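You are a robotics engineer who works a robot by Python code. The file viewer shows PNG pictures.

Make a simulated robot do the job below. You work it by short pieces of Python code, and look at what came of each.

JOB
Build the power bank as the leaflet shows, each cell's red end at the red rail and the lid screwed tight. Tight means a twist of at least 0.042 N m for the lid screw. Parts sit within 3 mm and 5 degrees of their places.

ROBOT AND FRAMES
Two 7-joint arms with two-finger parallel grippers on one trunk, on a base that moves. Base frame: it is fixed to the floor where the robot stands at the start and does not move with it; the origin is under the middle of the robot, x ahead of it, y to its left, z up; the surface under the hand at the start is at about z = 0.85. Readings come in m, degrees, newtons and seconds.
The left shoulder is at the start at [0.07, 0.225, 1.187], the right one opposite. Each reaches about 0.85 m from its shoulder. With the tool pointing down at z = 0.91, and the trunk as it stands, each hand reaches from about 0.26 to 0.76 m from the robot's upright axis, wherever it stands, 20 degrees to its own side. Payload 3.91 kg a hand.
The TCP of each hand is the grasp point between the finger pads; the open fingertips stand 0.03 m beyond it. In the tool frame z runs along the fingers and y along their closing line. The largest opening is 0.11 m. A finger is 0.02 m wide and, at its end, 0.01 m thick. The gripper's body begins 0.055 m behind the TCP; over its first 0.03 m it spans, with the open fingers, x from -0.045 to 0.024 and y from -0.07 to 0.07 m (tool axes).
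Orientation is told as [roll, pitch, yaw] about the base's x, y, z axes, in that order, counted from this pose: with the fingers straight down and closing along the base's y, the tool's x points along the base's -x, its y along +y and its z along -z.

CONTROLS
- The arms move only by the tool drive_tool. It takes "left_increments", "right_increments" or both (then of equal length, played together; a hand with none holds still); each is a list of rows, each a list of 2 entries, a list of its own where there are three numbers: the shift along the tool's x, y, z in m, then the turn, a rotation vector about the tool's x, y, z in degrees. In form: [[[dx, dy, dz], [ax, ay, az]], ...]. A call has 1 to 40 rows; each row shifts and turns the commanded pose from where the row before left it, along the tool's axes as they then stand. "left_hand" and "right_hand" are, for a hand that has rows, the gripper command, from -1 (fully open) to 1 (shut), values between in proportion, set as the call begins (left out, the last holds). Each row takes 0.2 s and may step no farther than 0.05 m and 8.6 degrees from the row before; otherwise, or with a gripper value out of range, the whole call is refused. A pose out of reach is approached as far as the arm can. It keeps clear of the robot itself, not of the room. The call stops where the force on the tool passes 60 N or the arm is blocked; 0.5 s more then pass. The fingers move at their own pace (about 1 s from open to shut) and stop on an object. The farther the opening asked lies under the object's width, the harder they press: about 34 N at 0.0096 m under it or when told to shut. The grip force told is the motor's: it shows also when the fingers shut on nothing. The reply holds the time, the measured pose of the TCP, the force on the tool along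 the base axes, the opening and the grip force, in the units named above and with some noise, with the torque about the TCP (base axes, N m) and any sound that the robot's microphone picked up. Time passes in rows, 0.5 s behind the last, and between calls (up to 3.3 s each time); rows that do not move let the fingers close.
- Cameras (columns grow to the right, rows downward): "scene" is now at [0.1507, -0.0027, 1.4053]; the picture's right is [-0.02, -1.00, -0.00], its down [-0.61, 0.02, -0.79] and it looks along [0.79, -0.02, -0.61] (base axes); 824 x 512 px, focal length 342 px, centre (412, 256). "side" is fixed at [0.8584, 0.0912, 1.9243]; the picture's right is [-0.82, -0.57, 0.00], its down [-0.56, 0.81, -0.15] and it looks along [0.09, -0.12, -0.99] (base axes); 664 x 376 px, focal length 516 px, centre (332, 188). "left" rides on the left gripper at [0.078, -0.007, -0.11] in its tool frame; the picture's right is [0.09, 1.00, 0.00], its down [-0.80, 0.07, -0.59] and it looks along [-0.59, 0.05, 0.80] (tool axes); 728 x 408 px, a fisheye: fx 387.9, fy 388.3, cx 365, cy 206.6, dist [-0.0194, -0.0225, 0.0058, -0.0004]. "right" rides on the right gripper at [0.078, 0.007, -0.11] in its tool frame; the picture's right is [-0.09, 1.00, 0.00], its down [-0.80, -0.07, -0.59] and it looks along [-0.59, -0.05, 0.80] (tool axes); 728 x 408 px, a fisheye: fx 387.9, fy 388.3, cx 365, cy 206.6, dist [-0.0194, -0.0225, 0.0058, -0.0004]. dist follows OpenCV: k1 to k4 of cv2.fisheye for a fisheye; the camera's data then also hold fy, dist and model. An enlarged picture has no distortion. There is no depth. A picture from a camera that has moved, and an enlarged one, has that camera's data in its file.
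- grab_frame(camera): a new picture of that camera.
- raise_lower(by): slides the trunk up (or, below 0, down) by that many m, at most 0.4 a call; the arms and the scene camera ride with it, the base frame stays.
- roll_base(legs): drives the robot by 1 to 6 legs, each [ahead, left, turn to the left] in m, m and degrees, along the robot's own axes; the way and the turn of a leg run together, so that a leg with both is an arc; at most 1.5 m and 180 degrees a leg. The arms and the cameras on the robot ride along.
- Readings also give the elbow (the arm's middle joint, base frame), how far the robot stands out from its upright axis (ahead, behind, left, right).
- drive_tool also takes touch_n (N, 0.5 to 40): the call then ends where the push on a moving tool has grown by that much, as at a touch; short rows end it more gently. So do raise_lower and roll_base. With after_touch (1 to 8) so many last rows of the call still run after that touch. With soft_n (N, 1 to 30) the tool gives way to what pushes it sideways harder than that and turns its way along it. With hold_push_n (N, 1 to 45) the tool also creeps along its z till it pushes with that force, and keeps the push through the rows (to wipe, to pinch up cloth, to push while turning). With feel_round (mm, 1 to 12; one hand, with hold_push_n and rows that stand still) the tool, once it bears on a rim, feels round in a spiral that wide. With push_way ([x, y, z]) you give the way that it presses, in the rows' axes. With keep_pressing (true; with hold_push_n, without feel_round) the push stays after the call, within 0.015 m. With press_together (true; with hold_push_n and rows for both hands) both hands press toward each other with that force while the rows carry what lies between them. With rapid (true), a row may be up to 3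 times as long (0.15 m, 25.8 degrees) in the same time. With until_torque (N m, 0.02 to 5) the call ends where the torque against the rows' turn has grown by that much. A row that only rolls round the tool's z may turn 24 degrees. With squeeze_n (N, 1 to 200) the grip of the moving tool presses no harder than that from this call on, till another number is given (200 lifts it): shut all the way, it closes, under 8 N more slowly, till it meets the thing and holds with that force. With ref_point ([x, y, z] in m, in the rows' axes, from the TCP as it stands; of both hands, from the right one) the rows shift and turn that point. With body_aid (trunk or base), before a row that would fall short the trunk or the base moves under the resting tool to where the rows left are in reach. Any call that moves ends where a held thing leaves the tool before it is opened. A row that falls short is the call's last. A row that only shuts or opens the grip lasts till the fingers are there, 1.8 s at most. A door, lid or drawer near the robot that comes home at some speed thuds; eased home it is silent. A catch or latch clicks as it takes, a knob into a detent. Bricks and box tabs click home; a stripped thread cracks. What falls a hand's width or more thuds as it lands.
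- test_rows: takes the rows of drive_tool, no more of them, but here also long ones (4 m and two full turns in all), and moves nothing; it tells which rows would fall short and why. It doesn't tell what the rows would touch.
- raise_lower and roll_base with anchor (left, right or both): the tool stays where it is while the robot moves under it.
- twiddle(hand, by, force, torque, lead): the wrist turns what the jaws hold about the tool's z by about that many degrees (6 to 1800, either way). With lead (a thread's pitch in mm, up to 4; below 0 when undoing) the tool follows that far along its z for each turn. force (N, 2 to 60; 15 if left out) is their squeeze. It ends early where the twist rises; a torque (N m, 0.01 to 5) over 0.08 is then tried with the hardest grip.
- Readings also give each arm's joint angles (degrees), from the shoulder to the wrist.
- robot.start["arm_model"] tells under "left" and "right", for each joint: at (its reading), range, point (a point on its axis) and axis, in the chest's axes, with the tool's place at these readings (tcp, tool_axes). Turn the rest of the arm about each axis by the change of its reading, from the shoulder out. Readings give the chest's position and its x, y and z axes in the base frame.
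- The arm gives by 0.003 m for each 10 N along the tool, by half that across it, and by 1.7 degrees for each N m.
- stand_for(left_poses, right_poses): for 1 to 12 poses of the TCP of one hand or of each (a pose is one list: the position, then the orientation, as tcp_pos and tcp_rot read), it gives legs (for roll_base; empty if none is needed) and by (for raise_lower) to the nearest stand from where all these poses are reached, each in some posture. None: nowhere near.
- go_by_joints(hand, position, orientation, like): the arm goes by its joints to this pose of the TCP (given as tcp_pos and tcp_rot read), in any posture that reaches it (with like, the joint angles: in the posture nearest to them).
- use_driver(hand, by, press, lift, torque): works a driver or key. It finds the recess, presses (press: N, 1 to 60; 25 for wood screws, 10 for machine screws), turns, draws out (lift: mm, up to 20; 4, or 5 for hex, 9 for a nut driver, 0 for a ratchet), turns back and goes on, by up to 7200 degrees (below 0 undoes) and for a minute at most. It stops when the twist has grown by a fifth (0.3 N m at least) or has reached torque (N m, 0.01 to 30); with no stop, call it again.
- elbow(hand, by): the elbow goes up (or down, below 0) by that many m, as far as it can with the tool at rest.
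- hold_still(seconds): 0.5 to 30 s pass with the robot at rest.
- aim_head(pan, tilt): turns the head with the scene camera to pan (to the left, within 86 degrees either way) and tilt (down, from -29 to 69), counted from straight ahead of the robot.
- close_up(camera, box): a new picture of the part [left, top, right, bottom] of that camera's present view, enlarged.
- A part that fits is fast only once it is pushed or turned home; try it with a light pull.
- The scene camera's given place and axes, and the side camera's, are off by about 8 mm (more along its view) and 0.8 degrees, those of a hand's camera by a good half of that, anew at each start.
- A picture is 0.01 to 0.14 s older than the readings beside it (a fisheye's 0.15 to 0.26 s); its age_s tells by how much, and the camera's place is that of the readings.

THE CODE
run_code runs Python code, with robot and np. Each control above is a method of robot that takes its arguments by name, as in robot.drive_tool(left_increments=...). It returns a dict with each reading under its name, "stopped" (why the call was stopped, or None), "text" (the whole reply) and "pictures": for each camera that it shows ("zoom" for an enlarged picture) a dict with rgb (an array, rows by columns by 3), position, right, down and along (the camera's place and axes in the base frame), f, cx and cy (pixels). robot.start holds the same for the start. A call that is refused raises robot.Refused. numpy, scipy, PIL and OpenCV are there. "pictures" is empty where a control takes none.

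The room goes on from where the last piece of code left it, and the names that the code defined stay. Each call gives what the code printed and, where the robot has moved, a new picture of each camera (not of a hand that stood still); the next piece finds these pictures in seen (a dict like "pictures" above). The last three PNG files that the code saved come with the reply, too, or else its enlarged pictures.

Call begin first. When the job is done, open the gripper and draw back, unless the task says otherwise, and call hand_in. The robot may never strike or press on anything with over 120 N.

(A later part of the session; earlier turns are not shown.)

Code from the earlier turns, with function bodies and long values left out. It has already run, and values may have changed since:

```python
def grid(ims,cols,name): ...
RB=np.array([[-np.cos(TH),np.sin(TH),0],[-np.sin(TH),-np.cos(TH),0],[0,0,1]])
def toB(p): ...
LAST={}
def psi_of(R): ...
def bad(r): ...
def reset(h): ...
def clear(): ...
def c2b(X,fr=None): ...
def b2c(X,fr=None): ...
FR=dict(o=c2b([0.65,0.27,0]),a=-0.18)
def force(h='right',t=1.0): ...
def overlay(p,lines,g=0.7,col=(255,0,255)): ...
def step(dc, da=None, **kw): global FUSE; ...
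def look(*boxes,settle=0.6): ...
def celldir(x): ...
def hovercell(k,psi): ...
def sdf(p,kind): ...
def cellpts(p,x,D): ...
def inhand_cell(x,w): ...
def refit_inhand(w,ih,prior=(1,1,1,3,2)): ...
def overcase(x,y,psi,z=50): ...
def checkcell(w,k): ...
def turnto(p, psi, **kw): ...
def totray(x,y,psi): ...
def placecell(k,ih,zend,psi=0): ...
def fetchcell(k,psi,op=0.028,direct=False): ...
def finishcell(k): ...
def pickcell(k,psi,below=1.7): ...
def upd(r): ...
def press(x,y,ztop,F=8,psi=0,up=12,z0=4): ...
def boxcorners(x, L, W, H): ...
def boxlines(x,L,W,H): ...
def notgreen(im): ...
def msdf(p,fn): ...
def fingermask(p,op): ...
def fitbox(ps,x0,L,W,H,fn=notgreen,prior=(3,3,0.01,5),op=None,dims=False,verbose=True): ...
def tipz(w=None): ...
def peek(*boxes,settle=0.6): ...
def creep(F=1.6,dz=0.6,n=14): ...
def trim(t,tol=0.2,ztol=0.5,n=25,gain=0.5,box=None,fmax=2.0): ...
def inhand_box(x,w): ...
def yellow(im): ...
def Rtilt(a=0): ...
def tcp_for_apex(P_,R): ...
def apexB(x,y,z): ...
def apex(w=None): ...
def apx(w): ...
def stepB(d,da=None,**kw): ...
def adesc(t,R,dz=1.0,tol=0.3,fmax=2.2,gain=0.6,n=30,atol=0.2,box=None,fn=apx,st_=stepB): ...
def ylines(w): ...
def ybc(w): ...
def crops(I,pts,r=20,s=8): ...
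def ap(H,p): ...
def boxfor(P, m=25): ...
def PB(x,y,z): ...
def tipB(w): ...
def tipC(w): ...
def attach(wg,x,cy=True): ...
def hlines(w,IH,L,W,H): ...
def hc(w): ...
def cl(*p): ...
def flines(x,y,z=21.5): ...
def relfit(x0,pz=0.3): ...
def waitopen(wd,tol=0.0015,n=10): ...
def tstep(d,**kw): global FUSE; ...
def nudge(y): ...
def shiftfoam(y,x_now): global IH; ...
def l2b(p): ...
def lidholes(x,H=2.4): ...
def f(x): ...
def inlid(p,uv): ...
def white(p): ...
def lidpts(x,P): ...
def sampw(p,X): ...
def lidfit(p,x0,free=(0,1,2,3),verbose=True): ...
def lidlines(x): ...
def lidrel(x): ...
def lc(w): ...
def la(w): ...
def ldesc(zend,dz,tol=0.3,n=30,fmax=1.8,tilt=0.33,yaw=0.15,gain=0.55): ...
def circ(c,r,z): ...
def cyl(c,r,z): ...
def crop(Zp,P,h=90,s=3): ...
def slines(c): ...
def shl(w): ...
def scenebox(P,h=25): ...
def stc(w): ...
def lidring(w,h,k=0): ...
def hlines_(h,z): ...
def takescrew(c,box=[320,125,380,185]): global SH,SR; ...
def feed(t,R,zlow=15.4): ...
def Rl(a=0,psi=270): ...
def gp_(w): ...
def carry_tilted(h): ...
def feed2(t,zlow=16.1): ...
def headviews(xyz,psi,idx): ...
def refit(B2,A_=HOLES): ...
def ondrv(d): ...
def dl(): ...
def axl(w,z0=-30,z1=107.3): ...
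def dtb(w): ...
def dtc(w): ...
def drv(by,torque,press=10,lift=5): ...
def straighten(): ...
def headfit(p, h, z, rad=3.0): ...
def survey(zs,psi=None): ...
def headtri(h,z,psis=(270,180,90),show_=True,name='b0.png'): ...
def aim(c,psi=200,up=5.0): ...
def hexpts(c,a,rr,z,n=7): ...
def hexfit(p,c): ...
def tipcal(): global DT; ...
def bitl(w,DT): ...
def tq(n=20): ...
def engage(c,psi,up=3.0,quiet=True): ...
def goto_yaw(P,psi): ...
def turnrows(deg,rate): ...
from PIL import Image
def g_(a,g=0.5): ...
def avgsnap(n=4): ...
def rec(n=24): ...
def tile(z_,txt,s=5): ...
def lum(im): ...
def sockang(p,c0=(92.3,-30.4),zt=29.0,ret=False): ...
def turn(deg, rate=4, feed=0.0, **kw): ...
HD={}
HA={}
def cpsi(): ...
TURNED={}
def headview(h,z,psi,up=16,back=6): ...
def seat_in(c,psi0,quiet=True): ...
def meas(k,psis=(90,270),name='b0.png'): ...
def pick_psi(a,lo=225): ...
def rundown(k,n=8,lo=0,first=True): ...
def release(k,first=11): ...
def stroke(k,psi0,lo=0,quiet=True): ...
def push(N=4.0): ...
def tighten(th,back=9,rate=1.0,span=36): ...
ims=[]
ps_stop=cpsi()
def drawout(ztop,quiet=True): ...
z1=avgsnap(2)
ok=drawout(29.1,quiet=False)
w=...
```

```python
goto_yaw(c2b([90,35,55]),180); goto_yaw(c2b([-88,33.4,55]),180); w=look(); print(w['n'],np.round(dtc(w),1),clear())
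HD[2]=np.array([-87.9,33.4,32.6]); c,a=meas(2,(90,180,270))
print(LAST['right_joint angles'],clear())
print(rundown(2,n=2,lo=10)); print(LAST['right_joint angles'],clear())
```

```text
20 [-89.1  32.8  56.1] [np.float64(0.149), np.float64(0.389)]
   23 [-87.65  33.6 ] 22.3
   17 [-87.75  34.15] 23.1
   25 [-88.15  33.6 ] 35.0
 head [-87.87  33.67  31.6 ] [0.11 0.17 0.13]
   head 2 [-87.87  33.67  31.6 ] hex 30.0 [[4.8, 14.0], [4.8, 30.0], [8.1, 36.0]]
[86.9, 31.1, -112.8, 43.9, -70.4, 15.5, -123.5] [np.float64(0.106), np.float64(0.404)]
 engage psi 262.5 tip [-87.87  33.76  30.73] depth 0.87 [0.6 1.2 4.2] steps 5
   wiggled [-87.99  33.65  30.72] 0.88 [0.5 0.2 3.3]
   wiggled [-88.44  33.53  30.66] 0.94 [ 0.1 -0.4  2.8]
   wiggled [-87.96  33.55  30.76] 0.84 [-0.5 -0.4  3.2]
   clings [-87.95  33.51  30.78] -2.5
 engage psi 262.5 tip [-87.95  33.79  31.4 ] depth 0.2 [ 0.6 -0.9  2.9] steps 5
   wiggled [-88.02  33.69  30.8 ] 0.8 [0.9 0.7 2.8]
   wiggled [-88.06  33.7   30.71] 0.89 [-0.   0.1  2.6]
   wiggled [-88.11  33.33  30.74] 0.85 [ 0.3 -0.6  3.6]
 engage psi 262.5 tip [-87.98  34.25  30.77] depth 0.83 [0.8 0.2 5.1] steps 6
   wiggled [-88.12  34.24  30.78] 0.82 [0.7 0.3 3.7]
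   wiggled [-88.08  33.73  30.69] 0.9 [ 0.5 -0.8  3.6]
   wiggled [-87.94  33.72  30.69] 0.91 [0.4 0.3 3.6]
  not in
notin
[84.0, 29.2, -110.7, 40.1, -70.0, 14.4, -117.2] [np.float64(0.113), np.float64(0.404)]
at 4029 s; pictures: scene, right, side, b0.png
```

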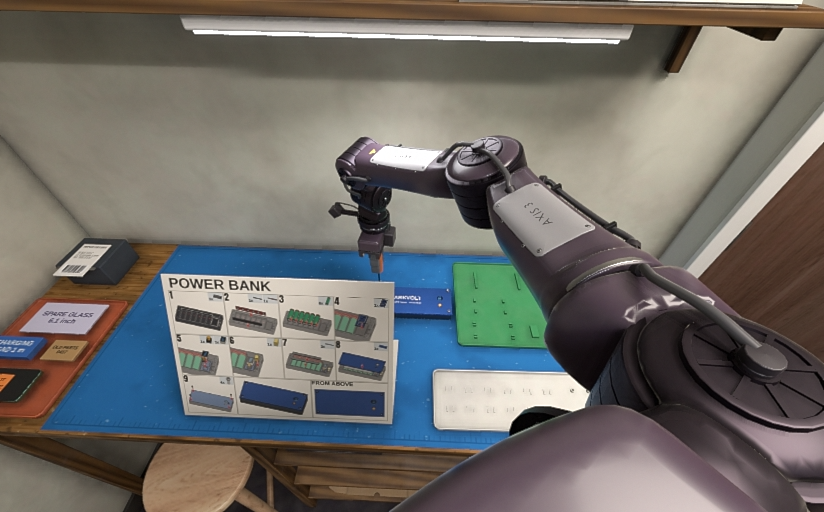

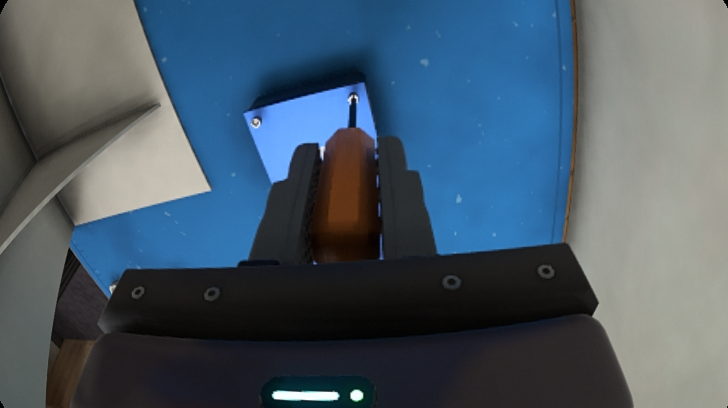

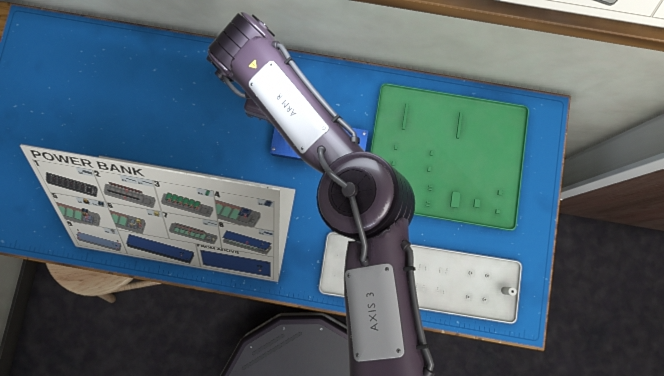

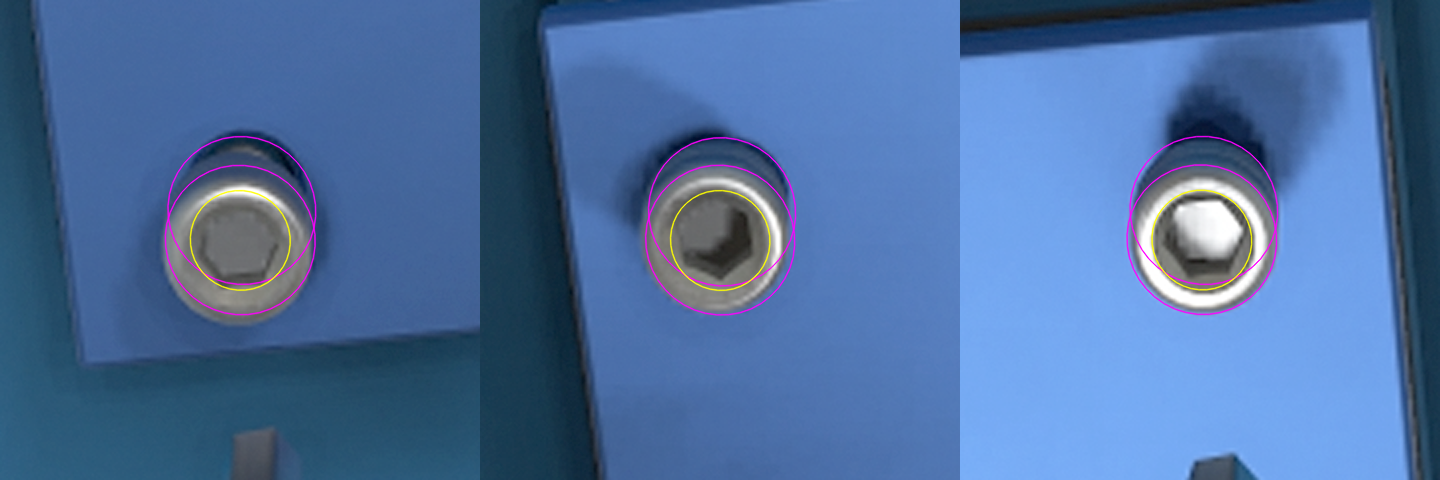

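```python
def meas1(k,psi=270,name='b0.png'):
    c=HD[k]; w=headview(c[:2],c[2],psi); p=w['z'][0]; xy,sc=headfit(p,c[:2],c[2]); c=np.array([*xy,c[2]]); s_,a=hexfit(p,c)[:2]
    HD[k]=c; HA[k]=a; print('   head',k,np.round(c,2),'score',round(sc,1),'hex',a,round(s_,1),'n',w['n'])
    grid([overlay(crop(p,c2b(c),h=120,s=2),hlines_(c[:2],c[2]),g=0.7)],1,name); return sc>28
def rundown(k,n=8,lo=0):
    for j in range(n):
        res=stroke(k,pick_psi(HA[k]),lo)
        if res!='ok': return res
        step([0,0,4])
        if not meas1(k): return 'poor view'
    return 'more'
def release(k,first=14):
    turn(-first,rate=1.5)
    for d in (-5,-4,-4,16):
        if drawout(HD[k][2]): return True
        turn(d,rate=1.5)
    return drawout(HD[k][2])
w=look(); print(np.round(dtc(w),2),w['F'])
HD[2][2]=32.6; print(drawout(32.6)); step([0,0,4]); meas1(2)
print(rundown(2,n=3,lo=10)); print(LAST['right_joint angles'],clear())
```

```text
[-87.43  33.63  32.61] [-0.0906  0.0423  0.5   ]
True
   head 2 [-87.92  33.57  32.6 ] score 35.0 hex 32.0 7.9 n 25
 engage psi 264.5 tip [-87.88  33.49  30.68] depth 1.92 [-0.7  0.3  3.8] steps 7
  stroke 255 total 244 tip [-88.13  34.19  30.37] F [-1.   0.2  3.3] psi 9.9 None
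   head 2 [-88.18  33.49  32.13] score 35.0 hex 34.0 8.6 n 25
 engage psi 266.5 tip [-88.08  33.52  31.52] depth 0.6 [1.4 1.6 2.6] steps 4
   wiggled [-88.15  33.33  30.35] 1.78 [ 0.2 -0.1  1.8]
  stroke 257 total 489 tip [-88.7   33.35  29.9 ] F [0.9 1.6 2.9] psi 10.1 None
   clings [-88.87  33.15  29.93] -2.4
   head 2 [-88.7   32.75  31.65] score 35.0 hex 38.0 8.7 n 25
 engage psi 270.5 tip [-88.61  32.95  29.96] depth 1.69 [-0.1  0.2  3. ] steps 8
  stroke 260 total 739 tip [-88.86  33.53  29.55] F [0.1 0.4 5.2] psi 9.9 None
   head 2 [-88.86  32.93  31.16] score 35.0 hex 40.0 7.8 n 25
more
[89.8, 30.4, -121.3, 46.6, -65.8, 20.7, -118.3] [np.float64(0.106), np.float64(0.41)]
at 4181 s; pictures: scene, right, side, b0.png
```

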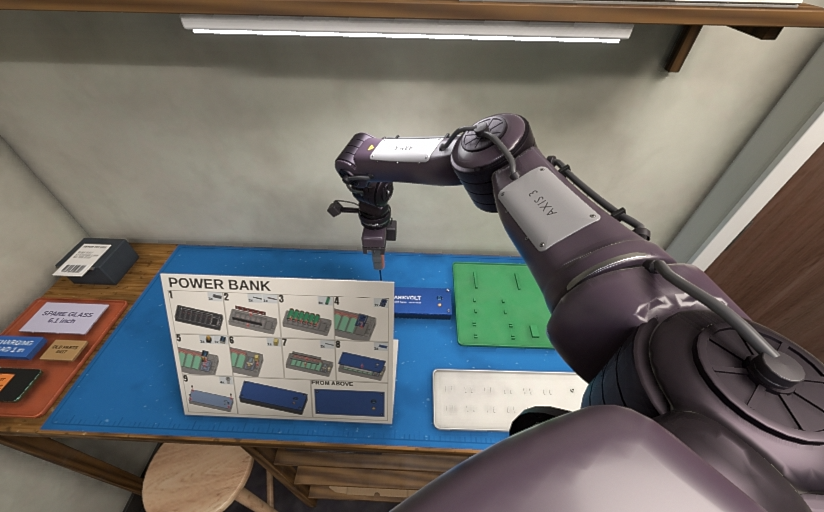

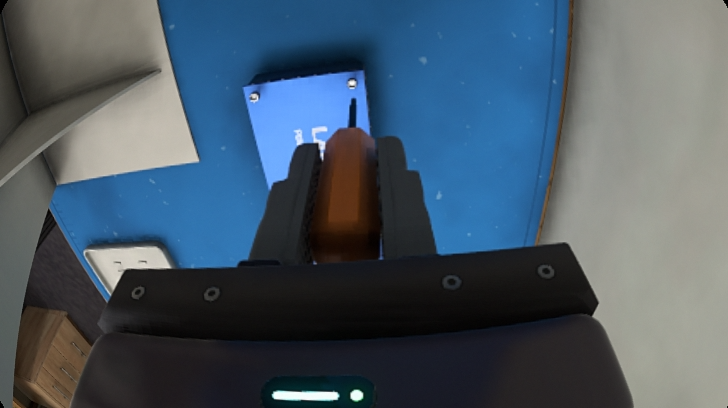

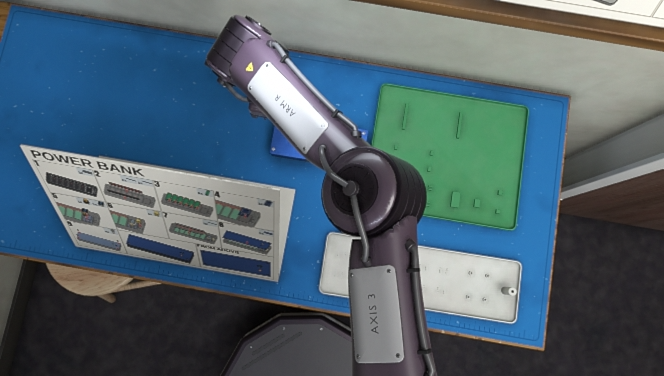

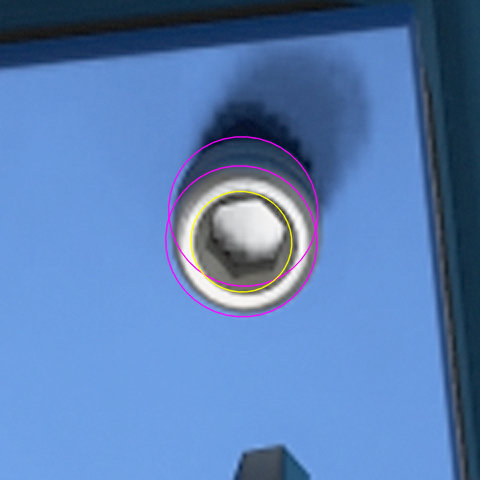

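```python
print(rundown(2,n=6,lo=10)); print(LAST['right_joint angles'],clear())
```

```text
engage psi 272.5 tip [-88.83  32.98  30.75] depth 0.41 [ 1.4 -0.   2.6] steps 7
   wiggled [-88.84  32.73  30.78] 0.38 [0.3 1.1 1.8]
   wiggled [-88.5   32.84  29.56] 1.6 [0.2 0.1 2.1]
  stroke 263 total 991 tip [-88.94  32.92  29.09] F [0.7 1.5 3. ] psi 9.8 None
   head 2 [-88.99  32.27  30.67] score 35.0 hex 36.0 8.0 n 25
 engage psi 268.5 tip [-88.95  32.41  29.03] depth 1.64 [0.  0.8 3. ] steps 8
  stroke 259 total 1239 tip [-89.22  32.58  28.72] F [0.6 1.5 2.2] psi 9.8 None
   clings [-89.44  32.4   28.57] -1.8
   head 2 [-89.42  31.88  30.19] score 35.0 hex 38.0 8.6 n 25
 engage psi 270.5 tip [-89.19  32.17  28.55] depth 1.65 [-0.5 -1.   2.5] steps 7
  stroke 261 total 1489 tip [-89.55  32.66  28.32] F [ 0.7 -0.4  5.4] psi 9.6 None
   head 2 [-89.5   31.96  29.7 ] score 35.0 hex 34.0 8.1 n 26
 engage psi 266.5 tip [-89.13  32.16  28.16] depth 1.54 [0.3 0.5 3.4] steps 11
  stroke 257 total 1735 tip [-89.56  32.14  27.37] F [-1.2 -0.7  2.7] psi 9.8 None
   head 2 [-89.36  31.59  29.23] score 35.0 hex 30.0 8.2 n 25
 engage psi 262.5 tip [-89.33  31.83  27.77] depth 1.45 [1.6 0.6 3.6] steps 9
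   wiggled [-89.17  31.75  27.75] 1.48 [1.1 0.2 2.8]
   wiggled [-89.18  31.67  27.72] 1.51 [-0.1  0.3  4.9]
  stroke 173 total 1897 tip [-89.96  31.81  27.42] F [ 0.8 -1.3  0. ] psi 89.7 stopped in row 13 (right hand): the torque grew by the amount asked; the commanded pose is now the measured one
stop
[69.9, 27.4, -66.0, 28.2, -80.3, -21.0, 36.4] [np.float64(0.113), np.float64(0.381)]
at 4408 s; pictures: scene, right, side, b0.png
```

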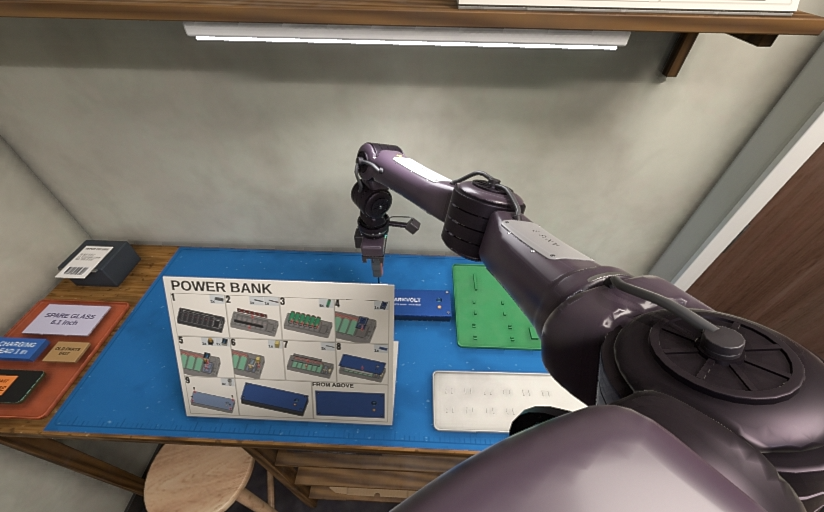

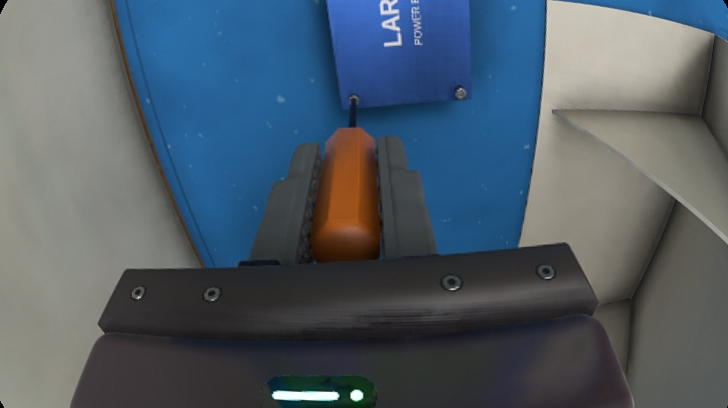

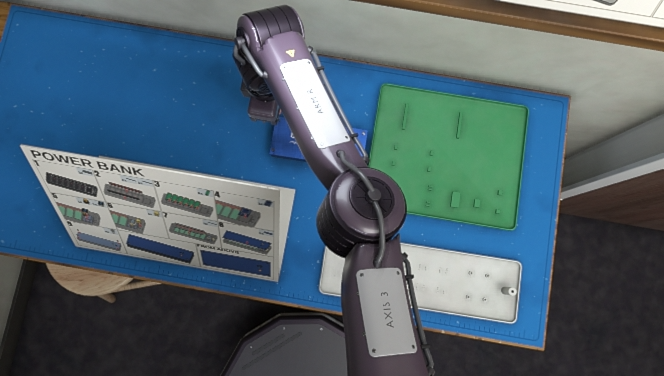

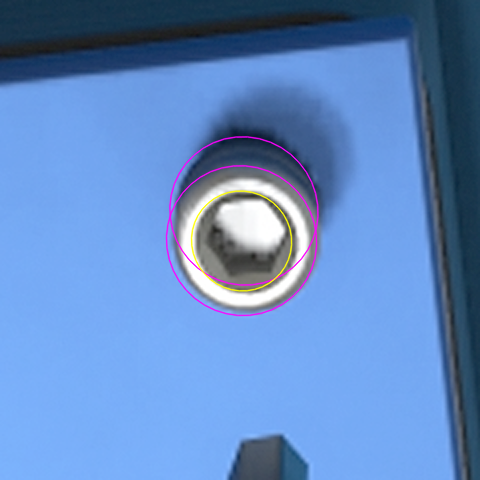

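```python
ims=[]
s_=tighten(0.05,back=9,rate=1.0,span=38); ims.append(avgsnap(2))
if s_:
    s_=tighten(0.07,back=17,rate=1.2,span=45); ims.append(avgsnap(2))
ps_stop=cpsi()
Image.fromarray(np.hstack([tile(q,'') for q in ims])).save('b1.png')
w=look(); print(np.round(dtc(w),2),psi_of(w['R']))
```

```text
th 0.05 base -0.002 psi 98.7 -> 62.8 STOP static 0.022 F0 [ 1.1 -0.3  3.1]
  th 0.07 base 0.005 psi 79.8 -> 43.5 STOP static 0.021 F0 [-0.8 -0.6  2.8]
[-89.78  32.7   27.54] [-0.3334 -0.0558 43.6225]
at 4474 s; pictures: scene, right, side, b1.png
```

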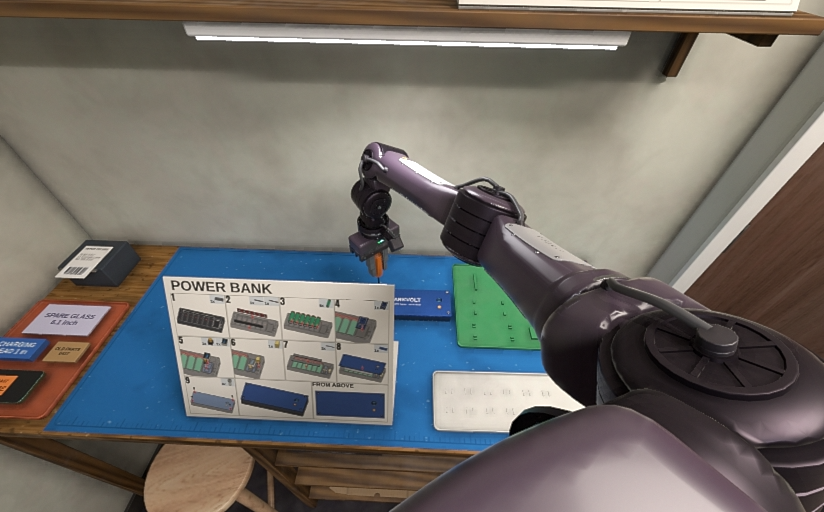

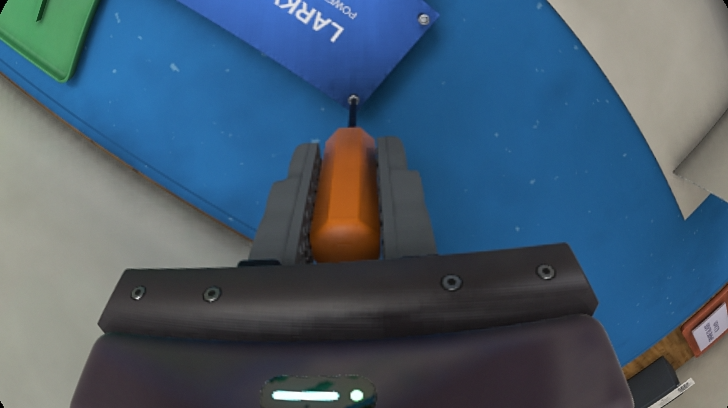

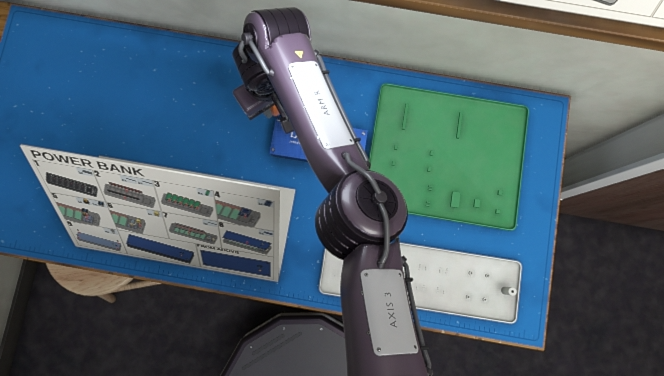

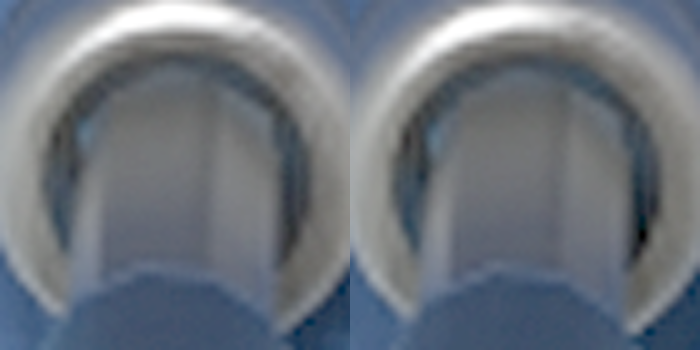

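```python
def finish(k):
    turn(-12,rate=0.5); turn(-10,rate=0.5); print('  twist',round(tq(12)[0],3))
    ok=drawout(29.2)
    for d in (-4,-3,10):
        if ok: break
        turn(d,rate=0.5); ok=drawout(29.2)
    if not ok: return False
    step([0,0,4]); w=look(); HD[k]=np.array([*dtc(w)[:2],29.2]); meas1(k); print('  lag',round((HA[k]-7.5-ps_stop)%60,1)); return True
if finish(2):
    HD[3]=np.array([HD[2][0]+1.1,HD[2][1]-65,32.6])
    goto_yaw(c2b([HD[2][0],HD[2][1],52]),270); meas1(3,name='b1.png'); print(LAST['right_joint angles'],clear())
```

```text
twist 0.008
   head 2 [-89.53  32.31  29.2 ] score 35.0 hex 14.0 8.3 n 25
  lag 23.0
   head 3 [-88.53 -32.54  32.6 ] score 35.0 hex 34.0 6.5 n 26
[85.3, 41.8, -103.3, 68.1, -73.3, 2.9, -112.2] [np.float64(0.047), np.float64(0.378)]
at 4508 s; pictures: scene, right, side, b0.png, b1.png
```

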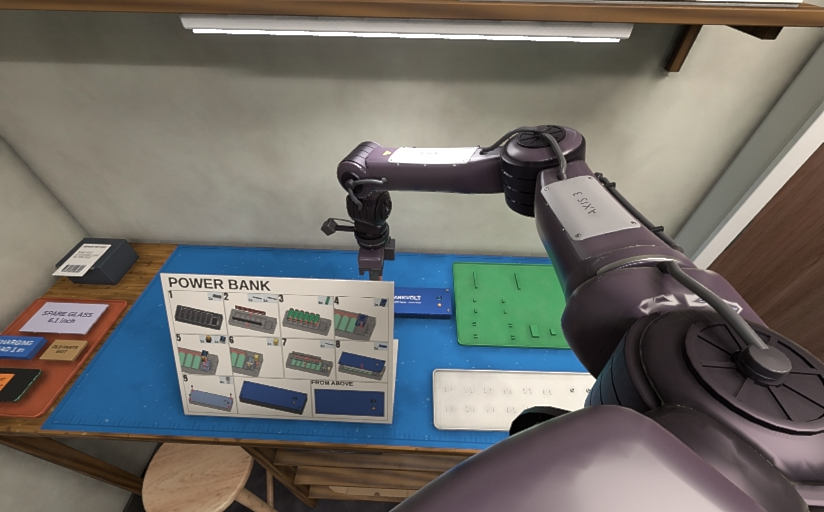

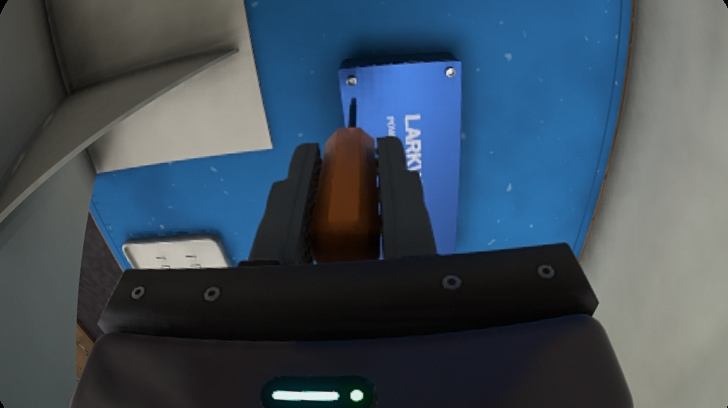

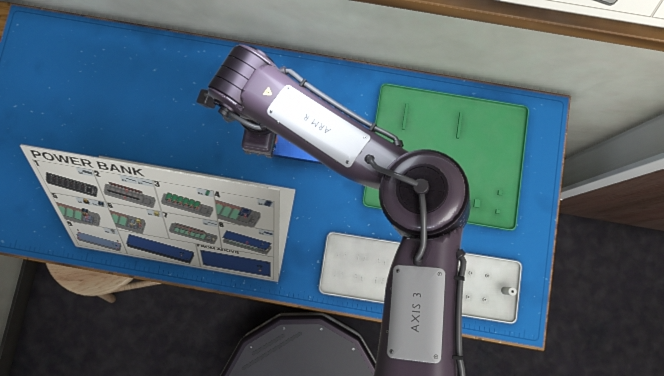

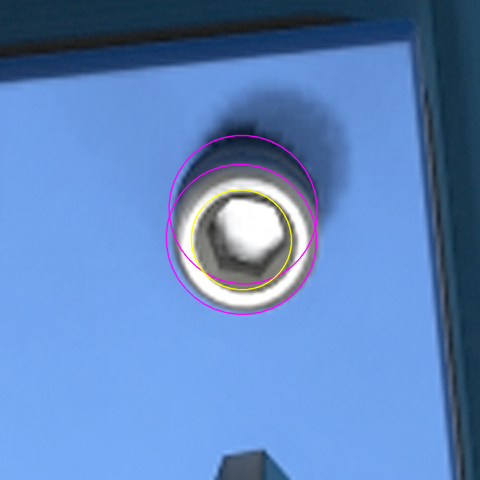

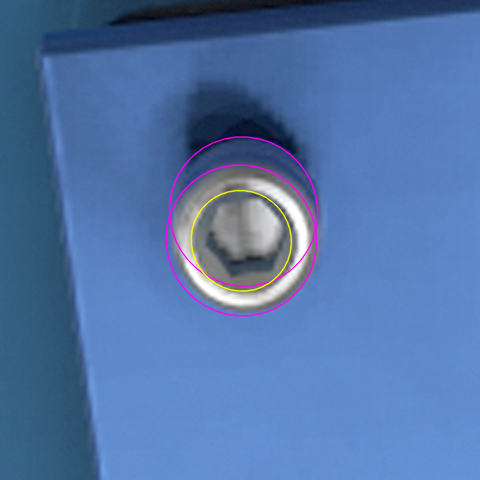

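```python
goto_yaw(c2b([*HD[3][:2],38]),270); print(np.round(clear(),3))
for i in range(5):
    turn(41,rate=4); print(round(cpsi()),np.round(clear(),3),LAST['right_joint angles'],LAST['right_ft_force'])
```

```text
[0.051 0.379]
229 [0.067 0.368] [79.9, 40.5, -95.8, 65.3, -75.4, -2.2, -73.2] [-0.5, -0.8, 0.2]
188 [0.081 0.359] [76.1, 40.8, -88.4, 64.4, -78.4, -6.6, -34.0] [-0.2, -0.4, -0.8]
147 [0.081 0.364] [76.5, 40.5, -90.0, 63.7, -77.4, -5.3, 6.6] [0.4, 0.2, -1.5]
106 [0.053 0.357] [78.4, 41.0, -91.8, 65.3, -77.7, -4.3, 49.1] [-0.1, 0.1, -0.2]
65 [0.056 0.359] [77.9, 41.8, -91.2, 66.3, -77.4, -4.8, 90.1] [0.2, -0.7, -0.2]
at 4522 s; pictures: scene, right, side
```

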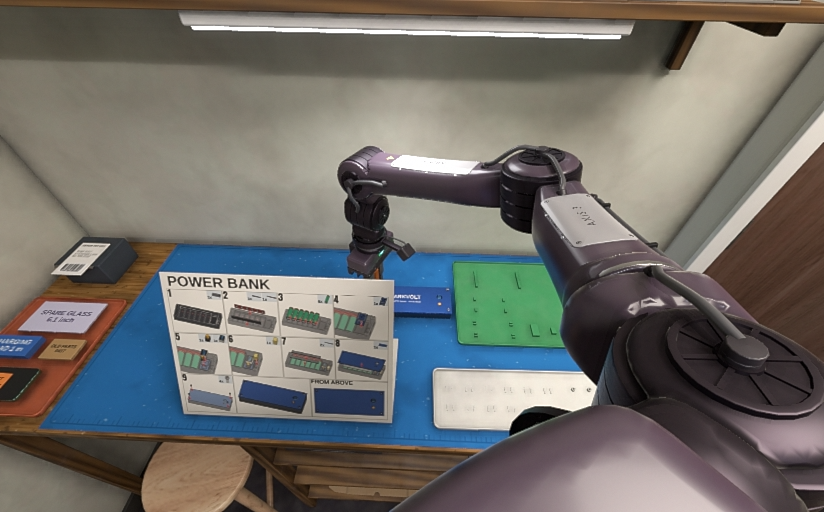

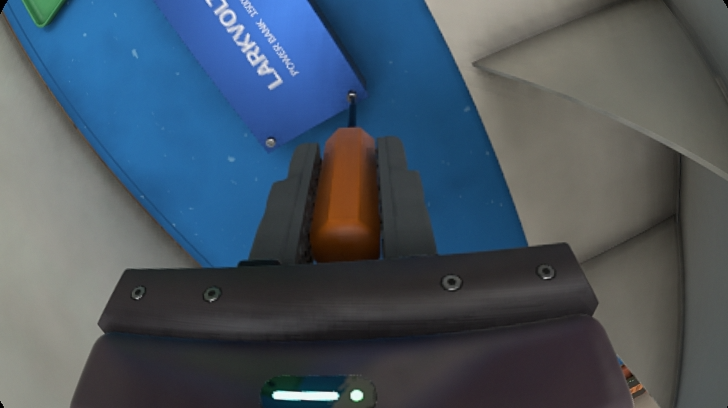

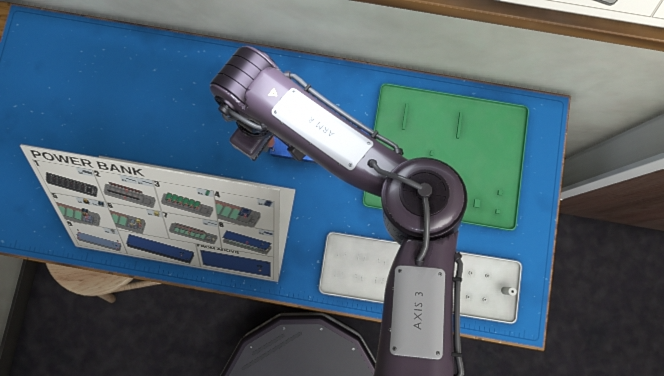

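```python
def stroke(k,psi0,lo=0,quiet=True):
    c=HD[k]; t,dp=seat_in(c,psi0,quiet=quiet)
    if dp<1.5: print('  not in'); return 'notin'
    c=np.array([c[0],c[1],0.5*(c[2]+t[2]+1.9)])
    tot=0; stp=None; span=cpsi()-lo
    for part in (span/2,span/2):
        p0_=cpsi(); r=turn(part,rate=4,feed=part/360*0.7+0.15,until_torque=0.03)
        w=look(settle=0.5); tot+=p0_-cpsi(); t=dtc(w)
        if bad(r): stp=r['stopped'] or 'reach'; break
    dz=max(tot-16,0)/360*0.7; HD[k]=np.array([t[0],t[1],c[2]-dz]); TURNED[k]=TURNED.get(k,0)+max(tot-11,0)
    print('  stroke',round(tot),'total',round(TURNED[k]),'tip',np.round(t,2),'F',np.round(w['F'],1),'psi',round(cpsi(),1),stp,w['n'])
    if stp: return 'stop'
    return 'ok' if release(k,16) else 'stuck'
step([0,0,4]); meas1(3)
print(rundown(3,n=5,lo=65)); print(LAST['right_joint angles'],clear())
```

```text
head 3 [-88.58 -32.49  32.6 ] score 35.0 hex 36.0 8.6 n 26
 engage psi 268.5 tip [-88.43 -32.46  31.04] depth 1.56 [2.6 1.  3.9] steps 14
  stroke 204 total 193 tip [-89.37 -32.11  30.6 ] F [2.2 0.1 4.3] psi 64.9 None 23
   head 3 [-89.27 -32.56  32.4 ] score 35.0 hex 28.0 6.8 n 25
 engage psi 260.5 tip [-89.34 -32.57  32.2 ] depth 0.2 [ 1.2 -0.2  2.2] steps 4
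   wiggled [-89.46 -32.64  32.21] 0.2 [0.6 1.4 2.4]
   wiggled [-89.39 -32.53  30.67] 1.73 [1.4 1.1 3.3]
  stroke 196 total 377 tip [-90.17 -32.29  30.06] F [1.6 1.1 4.3] psi 65.1 None 24
   head 3 [-89.87 -33.54  32.14] score 35.0 hex 34.0 6.4 n 26
 engage psi 266.5 tip [-89.37 -33.49  30.33] depth 1.81 [1.  0.9 4.1] steps 8
  stroke 202 total 568 tip [-90.03 -33.3   30.08] F [ 0.2 -0.2  5.1] psi 64.7 None 22
   head 3 [-89.88 -34.05  31.82] score 35.0 hex 32.0 6.6 n 26
 engage psi 264.5 tip [-89.72 -33.91  31.19] depth 0.63 [1.3 0.6 2.4] steps 7
   wiggled [-89.76 -33.82  30.05] 1.77 [1.  0.3 1.7]
  stroke 200 total 757 tip [-90.43 -33.7   29.68] F [ 0.4 -0.4 -0.8] psi 64.9 None 23
   head 3 [-90.18 -34.15  31.53] score 35.0 hex 36.0 6.8 n 25
 engage psi 268.5 tip [-89.7  -34.07  29.74] depth 1.78 [0.3 0.5 2.3] steps 6
  stroke 204 total 951 tip [-90.38 -33.95  29.31] F [0.2 1.7 2.6] psi 64.8 None 23
   head 3 [-90.08 -34.55  31.22] score 35.0 hex 38.0 6.3 n 26
more
[94.2, 38.5, -120.6, 70.7, -64.4, 11.9, -105.0] [np.float64(0.046), np.float64(0.403)]
at 4758 s; pictures: scene, right, side, b0.png
```

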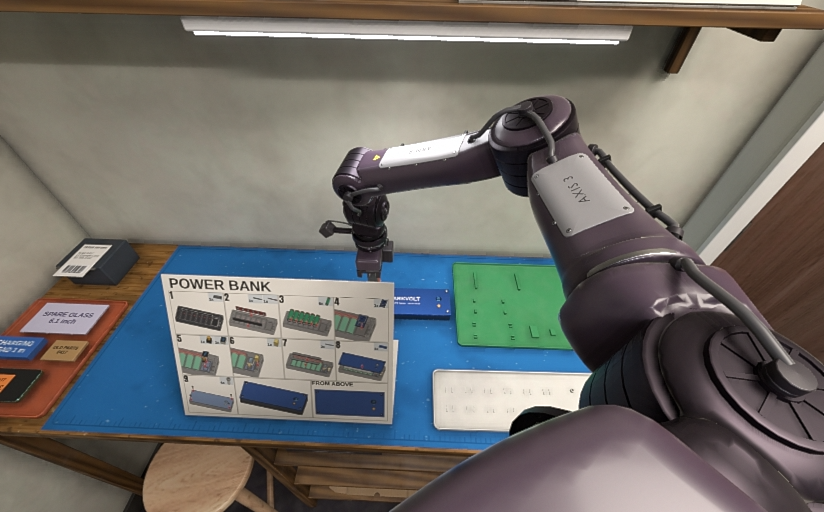

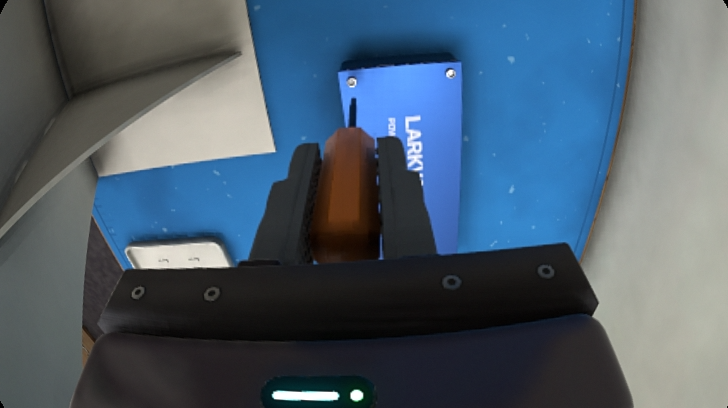

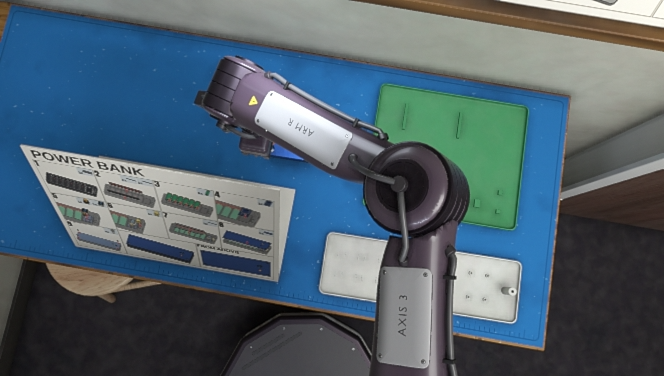

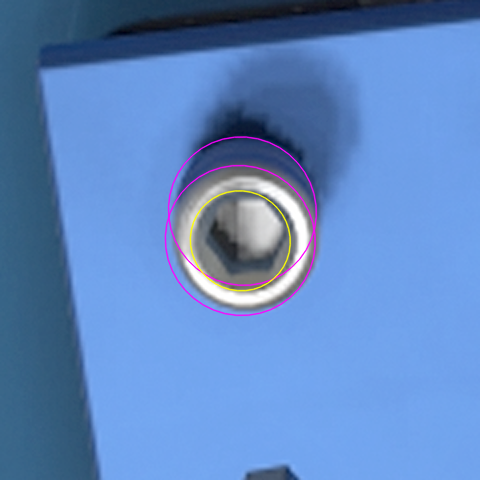

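```python
print(toB(np.array(LAST['right_elbow'])))
r=upd(robot.elbow(hand='right',by=-0.03)); reset('right'); w=look(); print(w['n'],LAST['right_joint angles'],clear())
print(rundown(3,n=7,lo=65)); print(LAST['right_joint angles'],clear())
```

```text
[-0.3682  0.1737  1.386 ]
25 [86.7, 40.8, -106.8, 68.5, -71.2, 4.4, -110.3] [np.float64(0.045), np.float64(0.385)]
 engage psi 270.5 tip [-89.8  -34.26  29.39] depth 1.83 [-0.   0.9  2.1] steps 9
  stroke 205 total 1145 tip [-90.44 -34.12  28.86] F [-0.6 -0.1  2.4] psi 65.0 None 23
   head 3 [-90.29 -34.57  30.89] score 35.0 hex 24.0 6.9 n 26
 engage psi 256.5 tip [-90.33 -34.68  30.56] depth 0.33 [1.  0.4 2.1] steps 7
   wiggled [-91.1  -33.99  31.45] -0.57 [-0.5  0.5  3.6]
   wiggled [-91.28 -34.29  31.46] -0.58 [0.6 1.  6.4]
   wiggled [-91.46 -34.45  31.4 ] -0.51 [ 0.4 -0.1  3.2]
 engage psi 256.5 tip [-90.12 -34.43  30.38] depth 0.51 [ 1.3 -0.2  2.1] steps 3
   wiggled [-90.57 -34.9   30.89] -0.01 [1.3 0.1 2.5]
   wiggled [-90.3  -35.26  30.6 ] 0.28 [2.  0.3 2.3]
   wiggled [-90.26 -34.98  29.  ] 1.88 [0.9 0.5 3.6]
  stroke 191 total 1325 tip [-90.99 -34.46  28.8 ] F [1.  0.7 4.6] psi 65.0 None 22
   head 3 [-90.94 -35.16  30.55] score 35.0 hex 26.0 7.4 n 25
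 engage psi 258.5 tip [-90.66 -35.18  29.83] depth 0.72 [0.6 1.1 2.3] steps 7
   wiggled [-90.52 -35.18  28.67] 1.88 [1.8 0.9 2.4]
  stroke 194 total 1508 tip [-91.33 -34.97  28.34] F [1.1 0.8 2.3] psi 64.7 None 23
   head 3 [-91.13 -35.42  30.22] score 35.0 hex 36.0 7.2 n 25
 engage psi 268.5 tip [-90.69 -35.42  29.51] depth 0.71 [ 1.8 -0.3  2.2] steps 10
   wiggled [-90.66 -35.57  28.39] 1.83 [0.2 0.4 2.2]
  stroke 204 total 1701 tip [-91.43 -35.67  28.09] F [0.5 0.1 2.1] psi 64.9 None 22
   head 3 [-91.38 -36.52  29.89] score 35.0 hex 34.0 7.4 n 25
 engage psi 266.5 tip [-91.03 -36.23  29.17] depth 0.71 [ 0.4 -0.6  2.3] steps 5
   wiggled [-91.21 -36.12  28.05] 1.84 [ 1.4 -1.   2.4]
  stroke 201 total 1891 tip [-92.08 -35.62  27.5 ] F [ 0.9 -0.1  1.9] psi 65.0 None 22
   head 3 [-91.88 -36.02  29.56] score 35.0 hex 36.0 7.0 n 25
 engage psi 268.5 tip [-91.52 -35.93  27.63] depth 1.92 [0.4 0.4 4.1] steps 10
  stroke 51 total 1931 tip [-91.82 -36.1   27.72] F [0.  0.5 0.3] psi 217.7 stopped in row 15 (right hand): the torque grew by the amount asked; the commanded pose is now the measured one 19
stop
[86.5, 37.8, -111.3, 66.1, -67.4, 6.4, -56.7] [np.float64(0.077), np.float64(0.392)]
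at 5041 s; pictures: scene, right, side, b0.png
```

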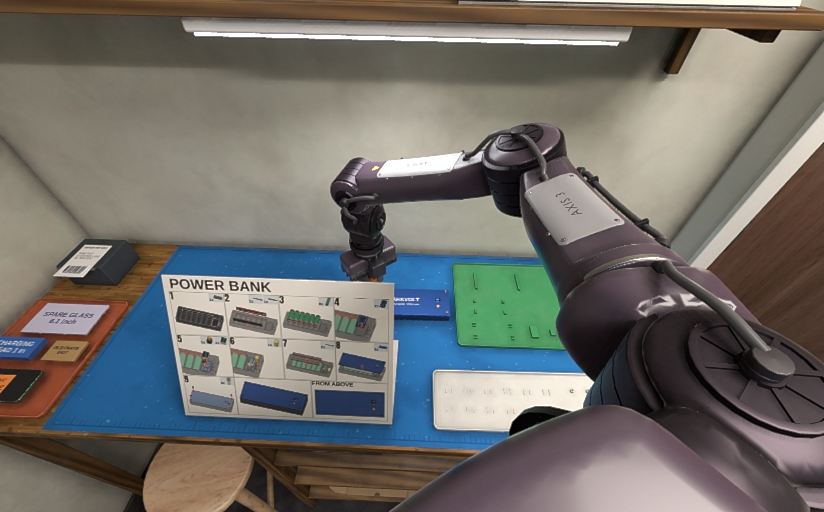

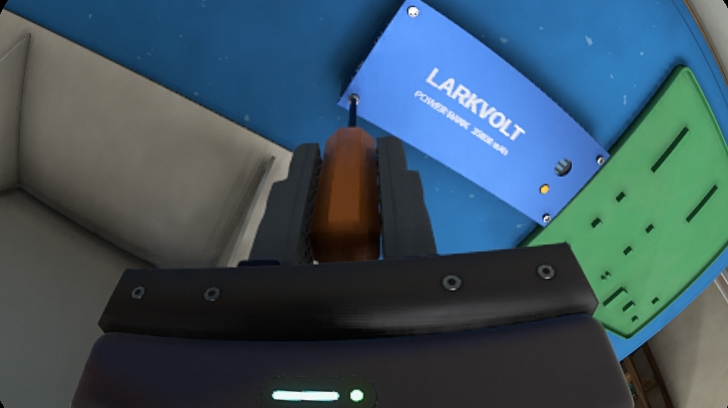

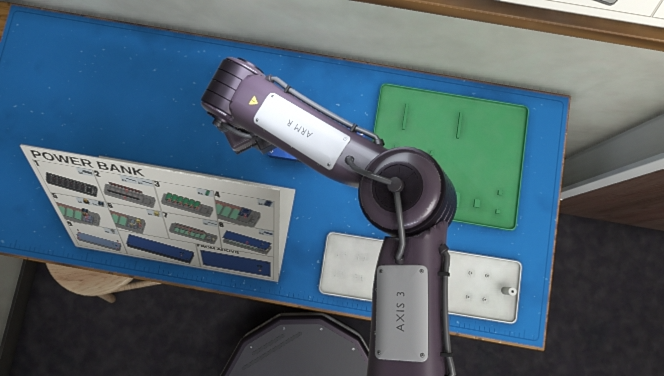

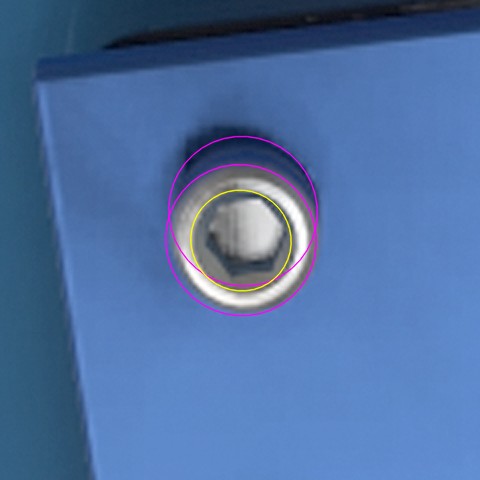

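```python
ims=[]
s_=tighten(0.05,back=9,rate=1.2,span=45); ims.append(avgsnap(2))
if s_:
    s_=tighten(0.07,back=17,rate=1.2,span=45); ims.append(avgsnap(2))
ps_stop=cpsi()
Image.fromarray(np.hstack([tile(q,'') for q in ims])).save('b1.png')
w=look(); print(np.round(dtc(w),2),psi_of(w['R']))
```

```text
th 0.05 base -0.003 psi 226.7 -> 195.8 STOP static 0.031 F0 [ 0.6 -0.8  4.4]
  th 0.07 base -0.0 psi 212.8 -> 171.9 STOP static 0.017 F0 [-0.5  0.1  4.2]
[-92.38 -35.62  27.63] [ -0.1197   0.3975 171.9737]
at 5111 s; pictures: scene, right, side, b1.png
```

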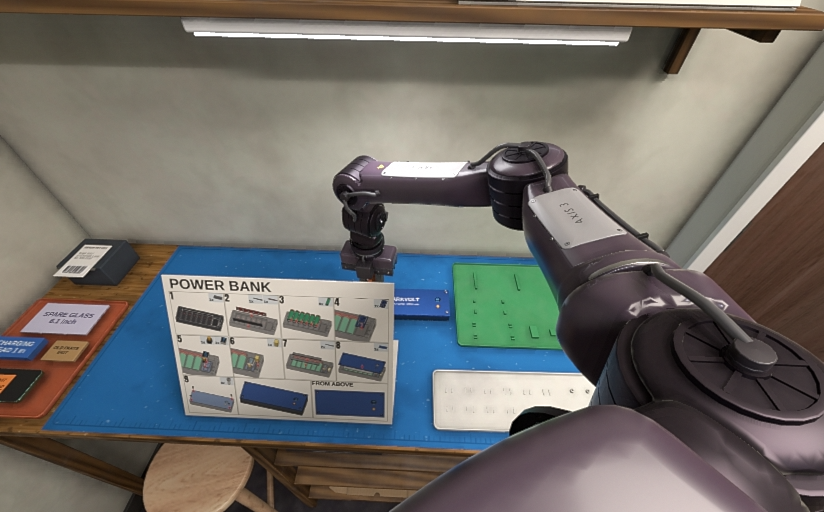

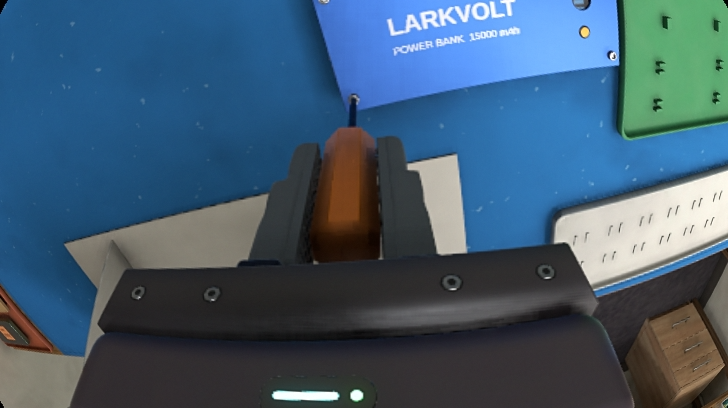

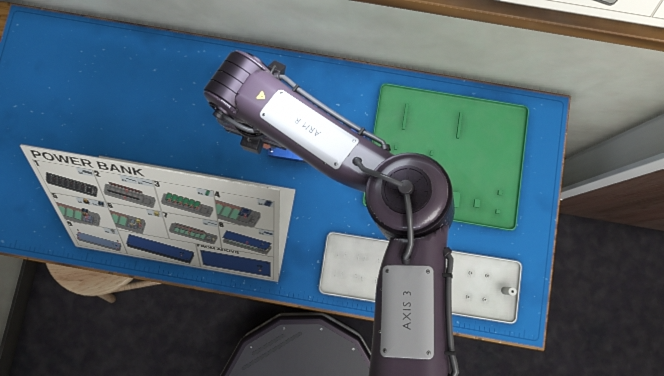

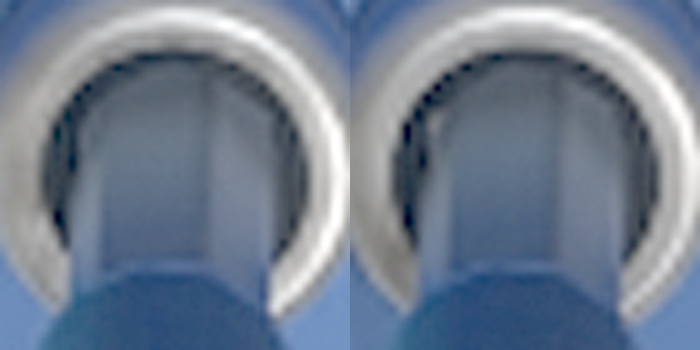

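```python
if finish(3):
    goto_yaw(c2b([HD[3][0],HD[3][1]+10,55]),230)
    for k,h in ((2,(HD[3][0]-1.7,HD[3][1]+65)),(0,(HD[3][0]+176.6,HD[3][1]+69.6)),(1,(HD[3][0]+178.3,HD[3][1]+4.6))):
        HD[k]=np.array([*h,29.2]); meas1(k,name='b1.png')
    B2=np.array([HD[k][:2] for k in range(4)]); a0=[c2b(HD[k]) for k in range(4)]; fa=FR['a']; refit(B2)
    for k in range(4): HD[k]=b2c(a0[k]); HA[k]=HA[k]-(FR['a']-fa); print(k,np.round(HD[k],2),round(HA[k],1))
    print(FR)
```

```text
twist -0.001
   head 3 [-92.45 -35.42  29.2 ] score 35.0 hex 24.0 7.0 n 21
  lag 24.6
   head 2 [-93.6   29.48  29.2 ] score 35.0 hex 14.0 8.1 n 24
   head 0 [84.85 32.93 29.2 ] score 35.0 hex 28.0 8.2 n 24
   head 1 [ 86.15 -31.87  29.2 ] score 35.0 hex 36.0 7.5 n 30
shift [-3.7616 -1.2225] 1.1183566784675034 [[0.06, -0.08], [0.1, 0.1], [-0.02, -0.05], [-0.14, 0.03]]
0 [89.26 32.41 29.2 ] 26.9
1 [ 89.3 -32.4  29.2] 34.9
2 [-89.22  32.45  29.2 ] 12.9
3 [-89.34 -32.46  29.2 ] 22.9
{'o': array([-0.5203,  0.3351,  0.8527]), 'a': np.float64(1.2644224569542855)}
at 5147 s; pictures: scene, right, side, b0.png, b1.png
```

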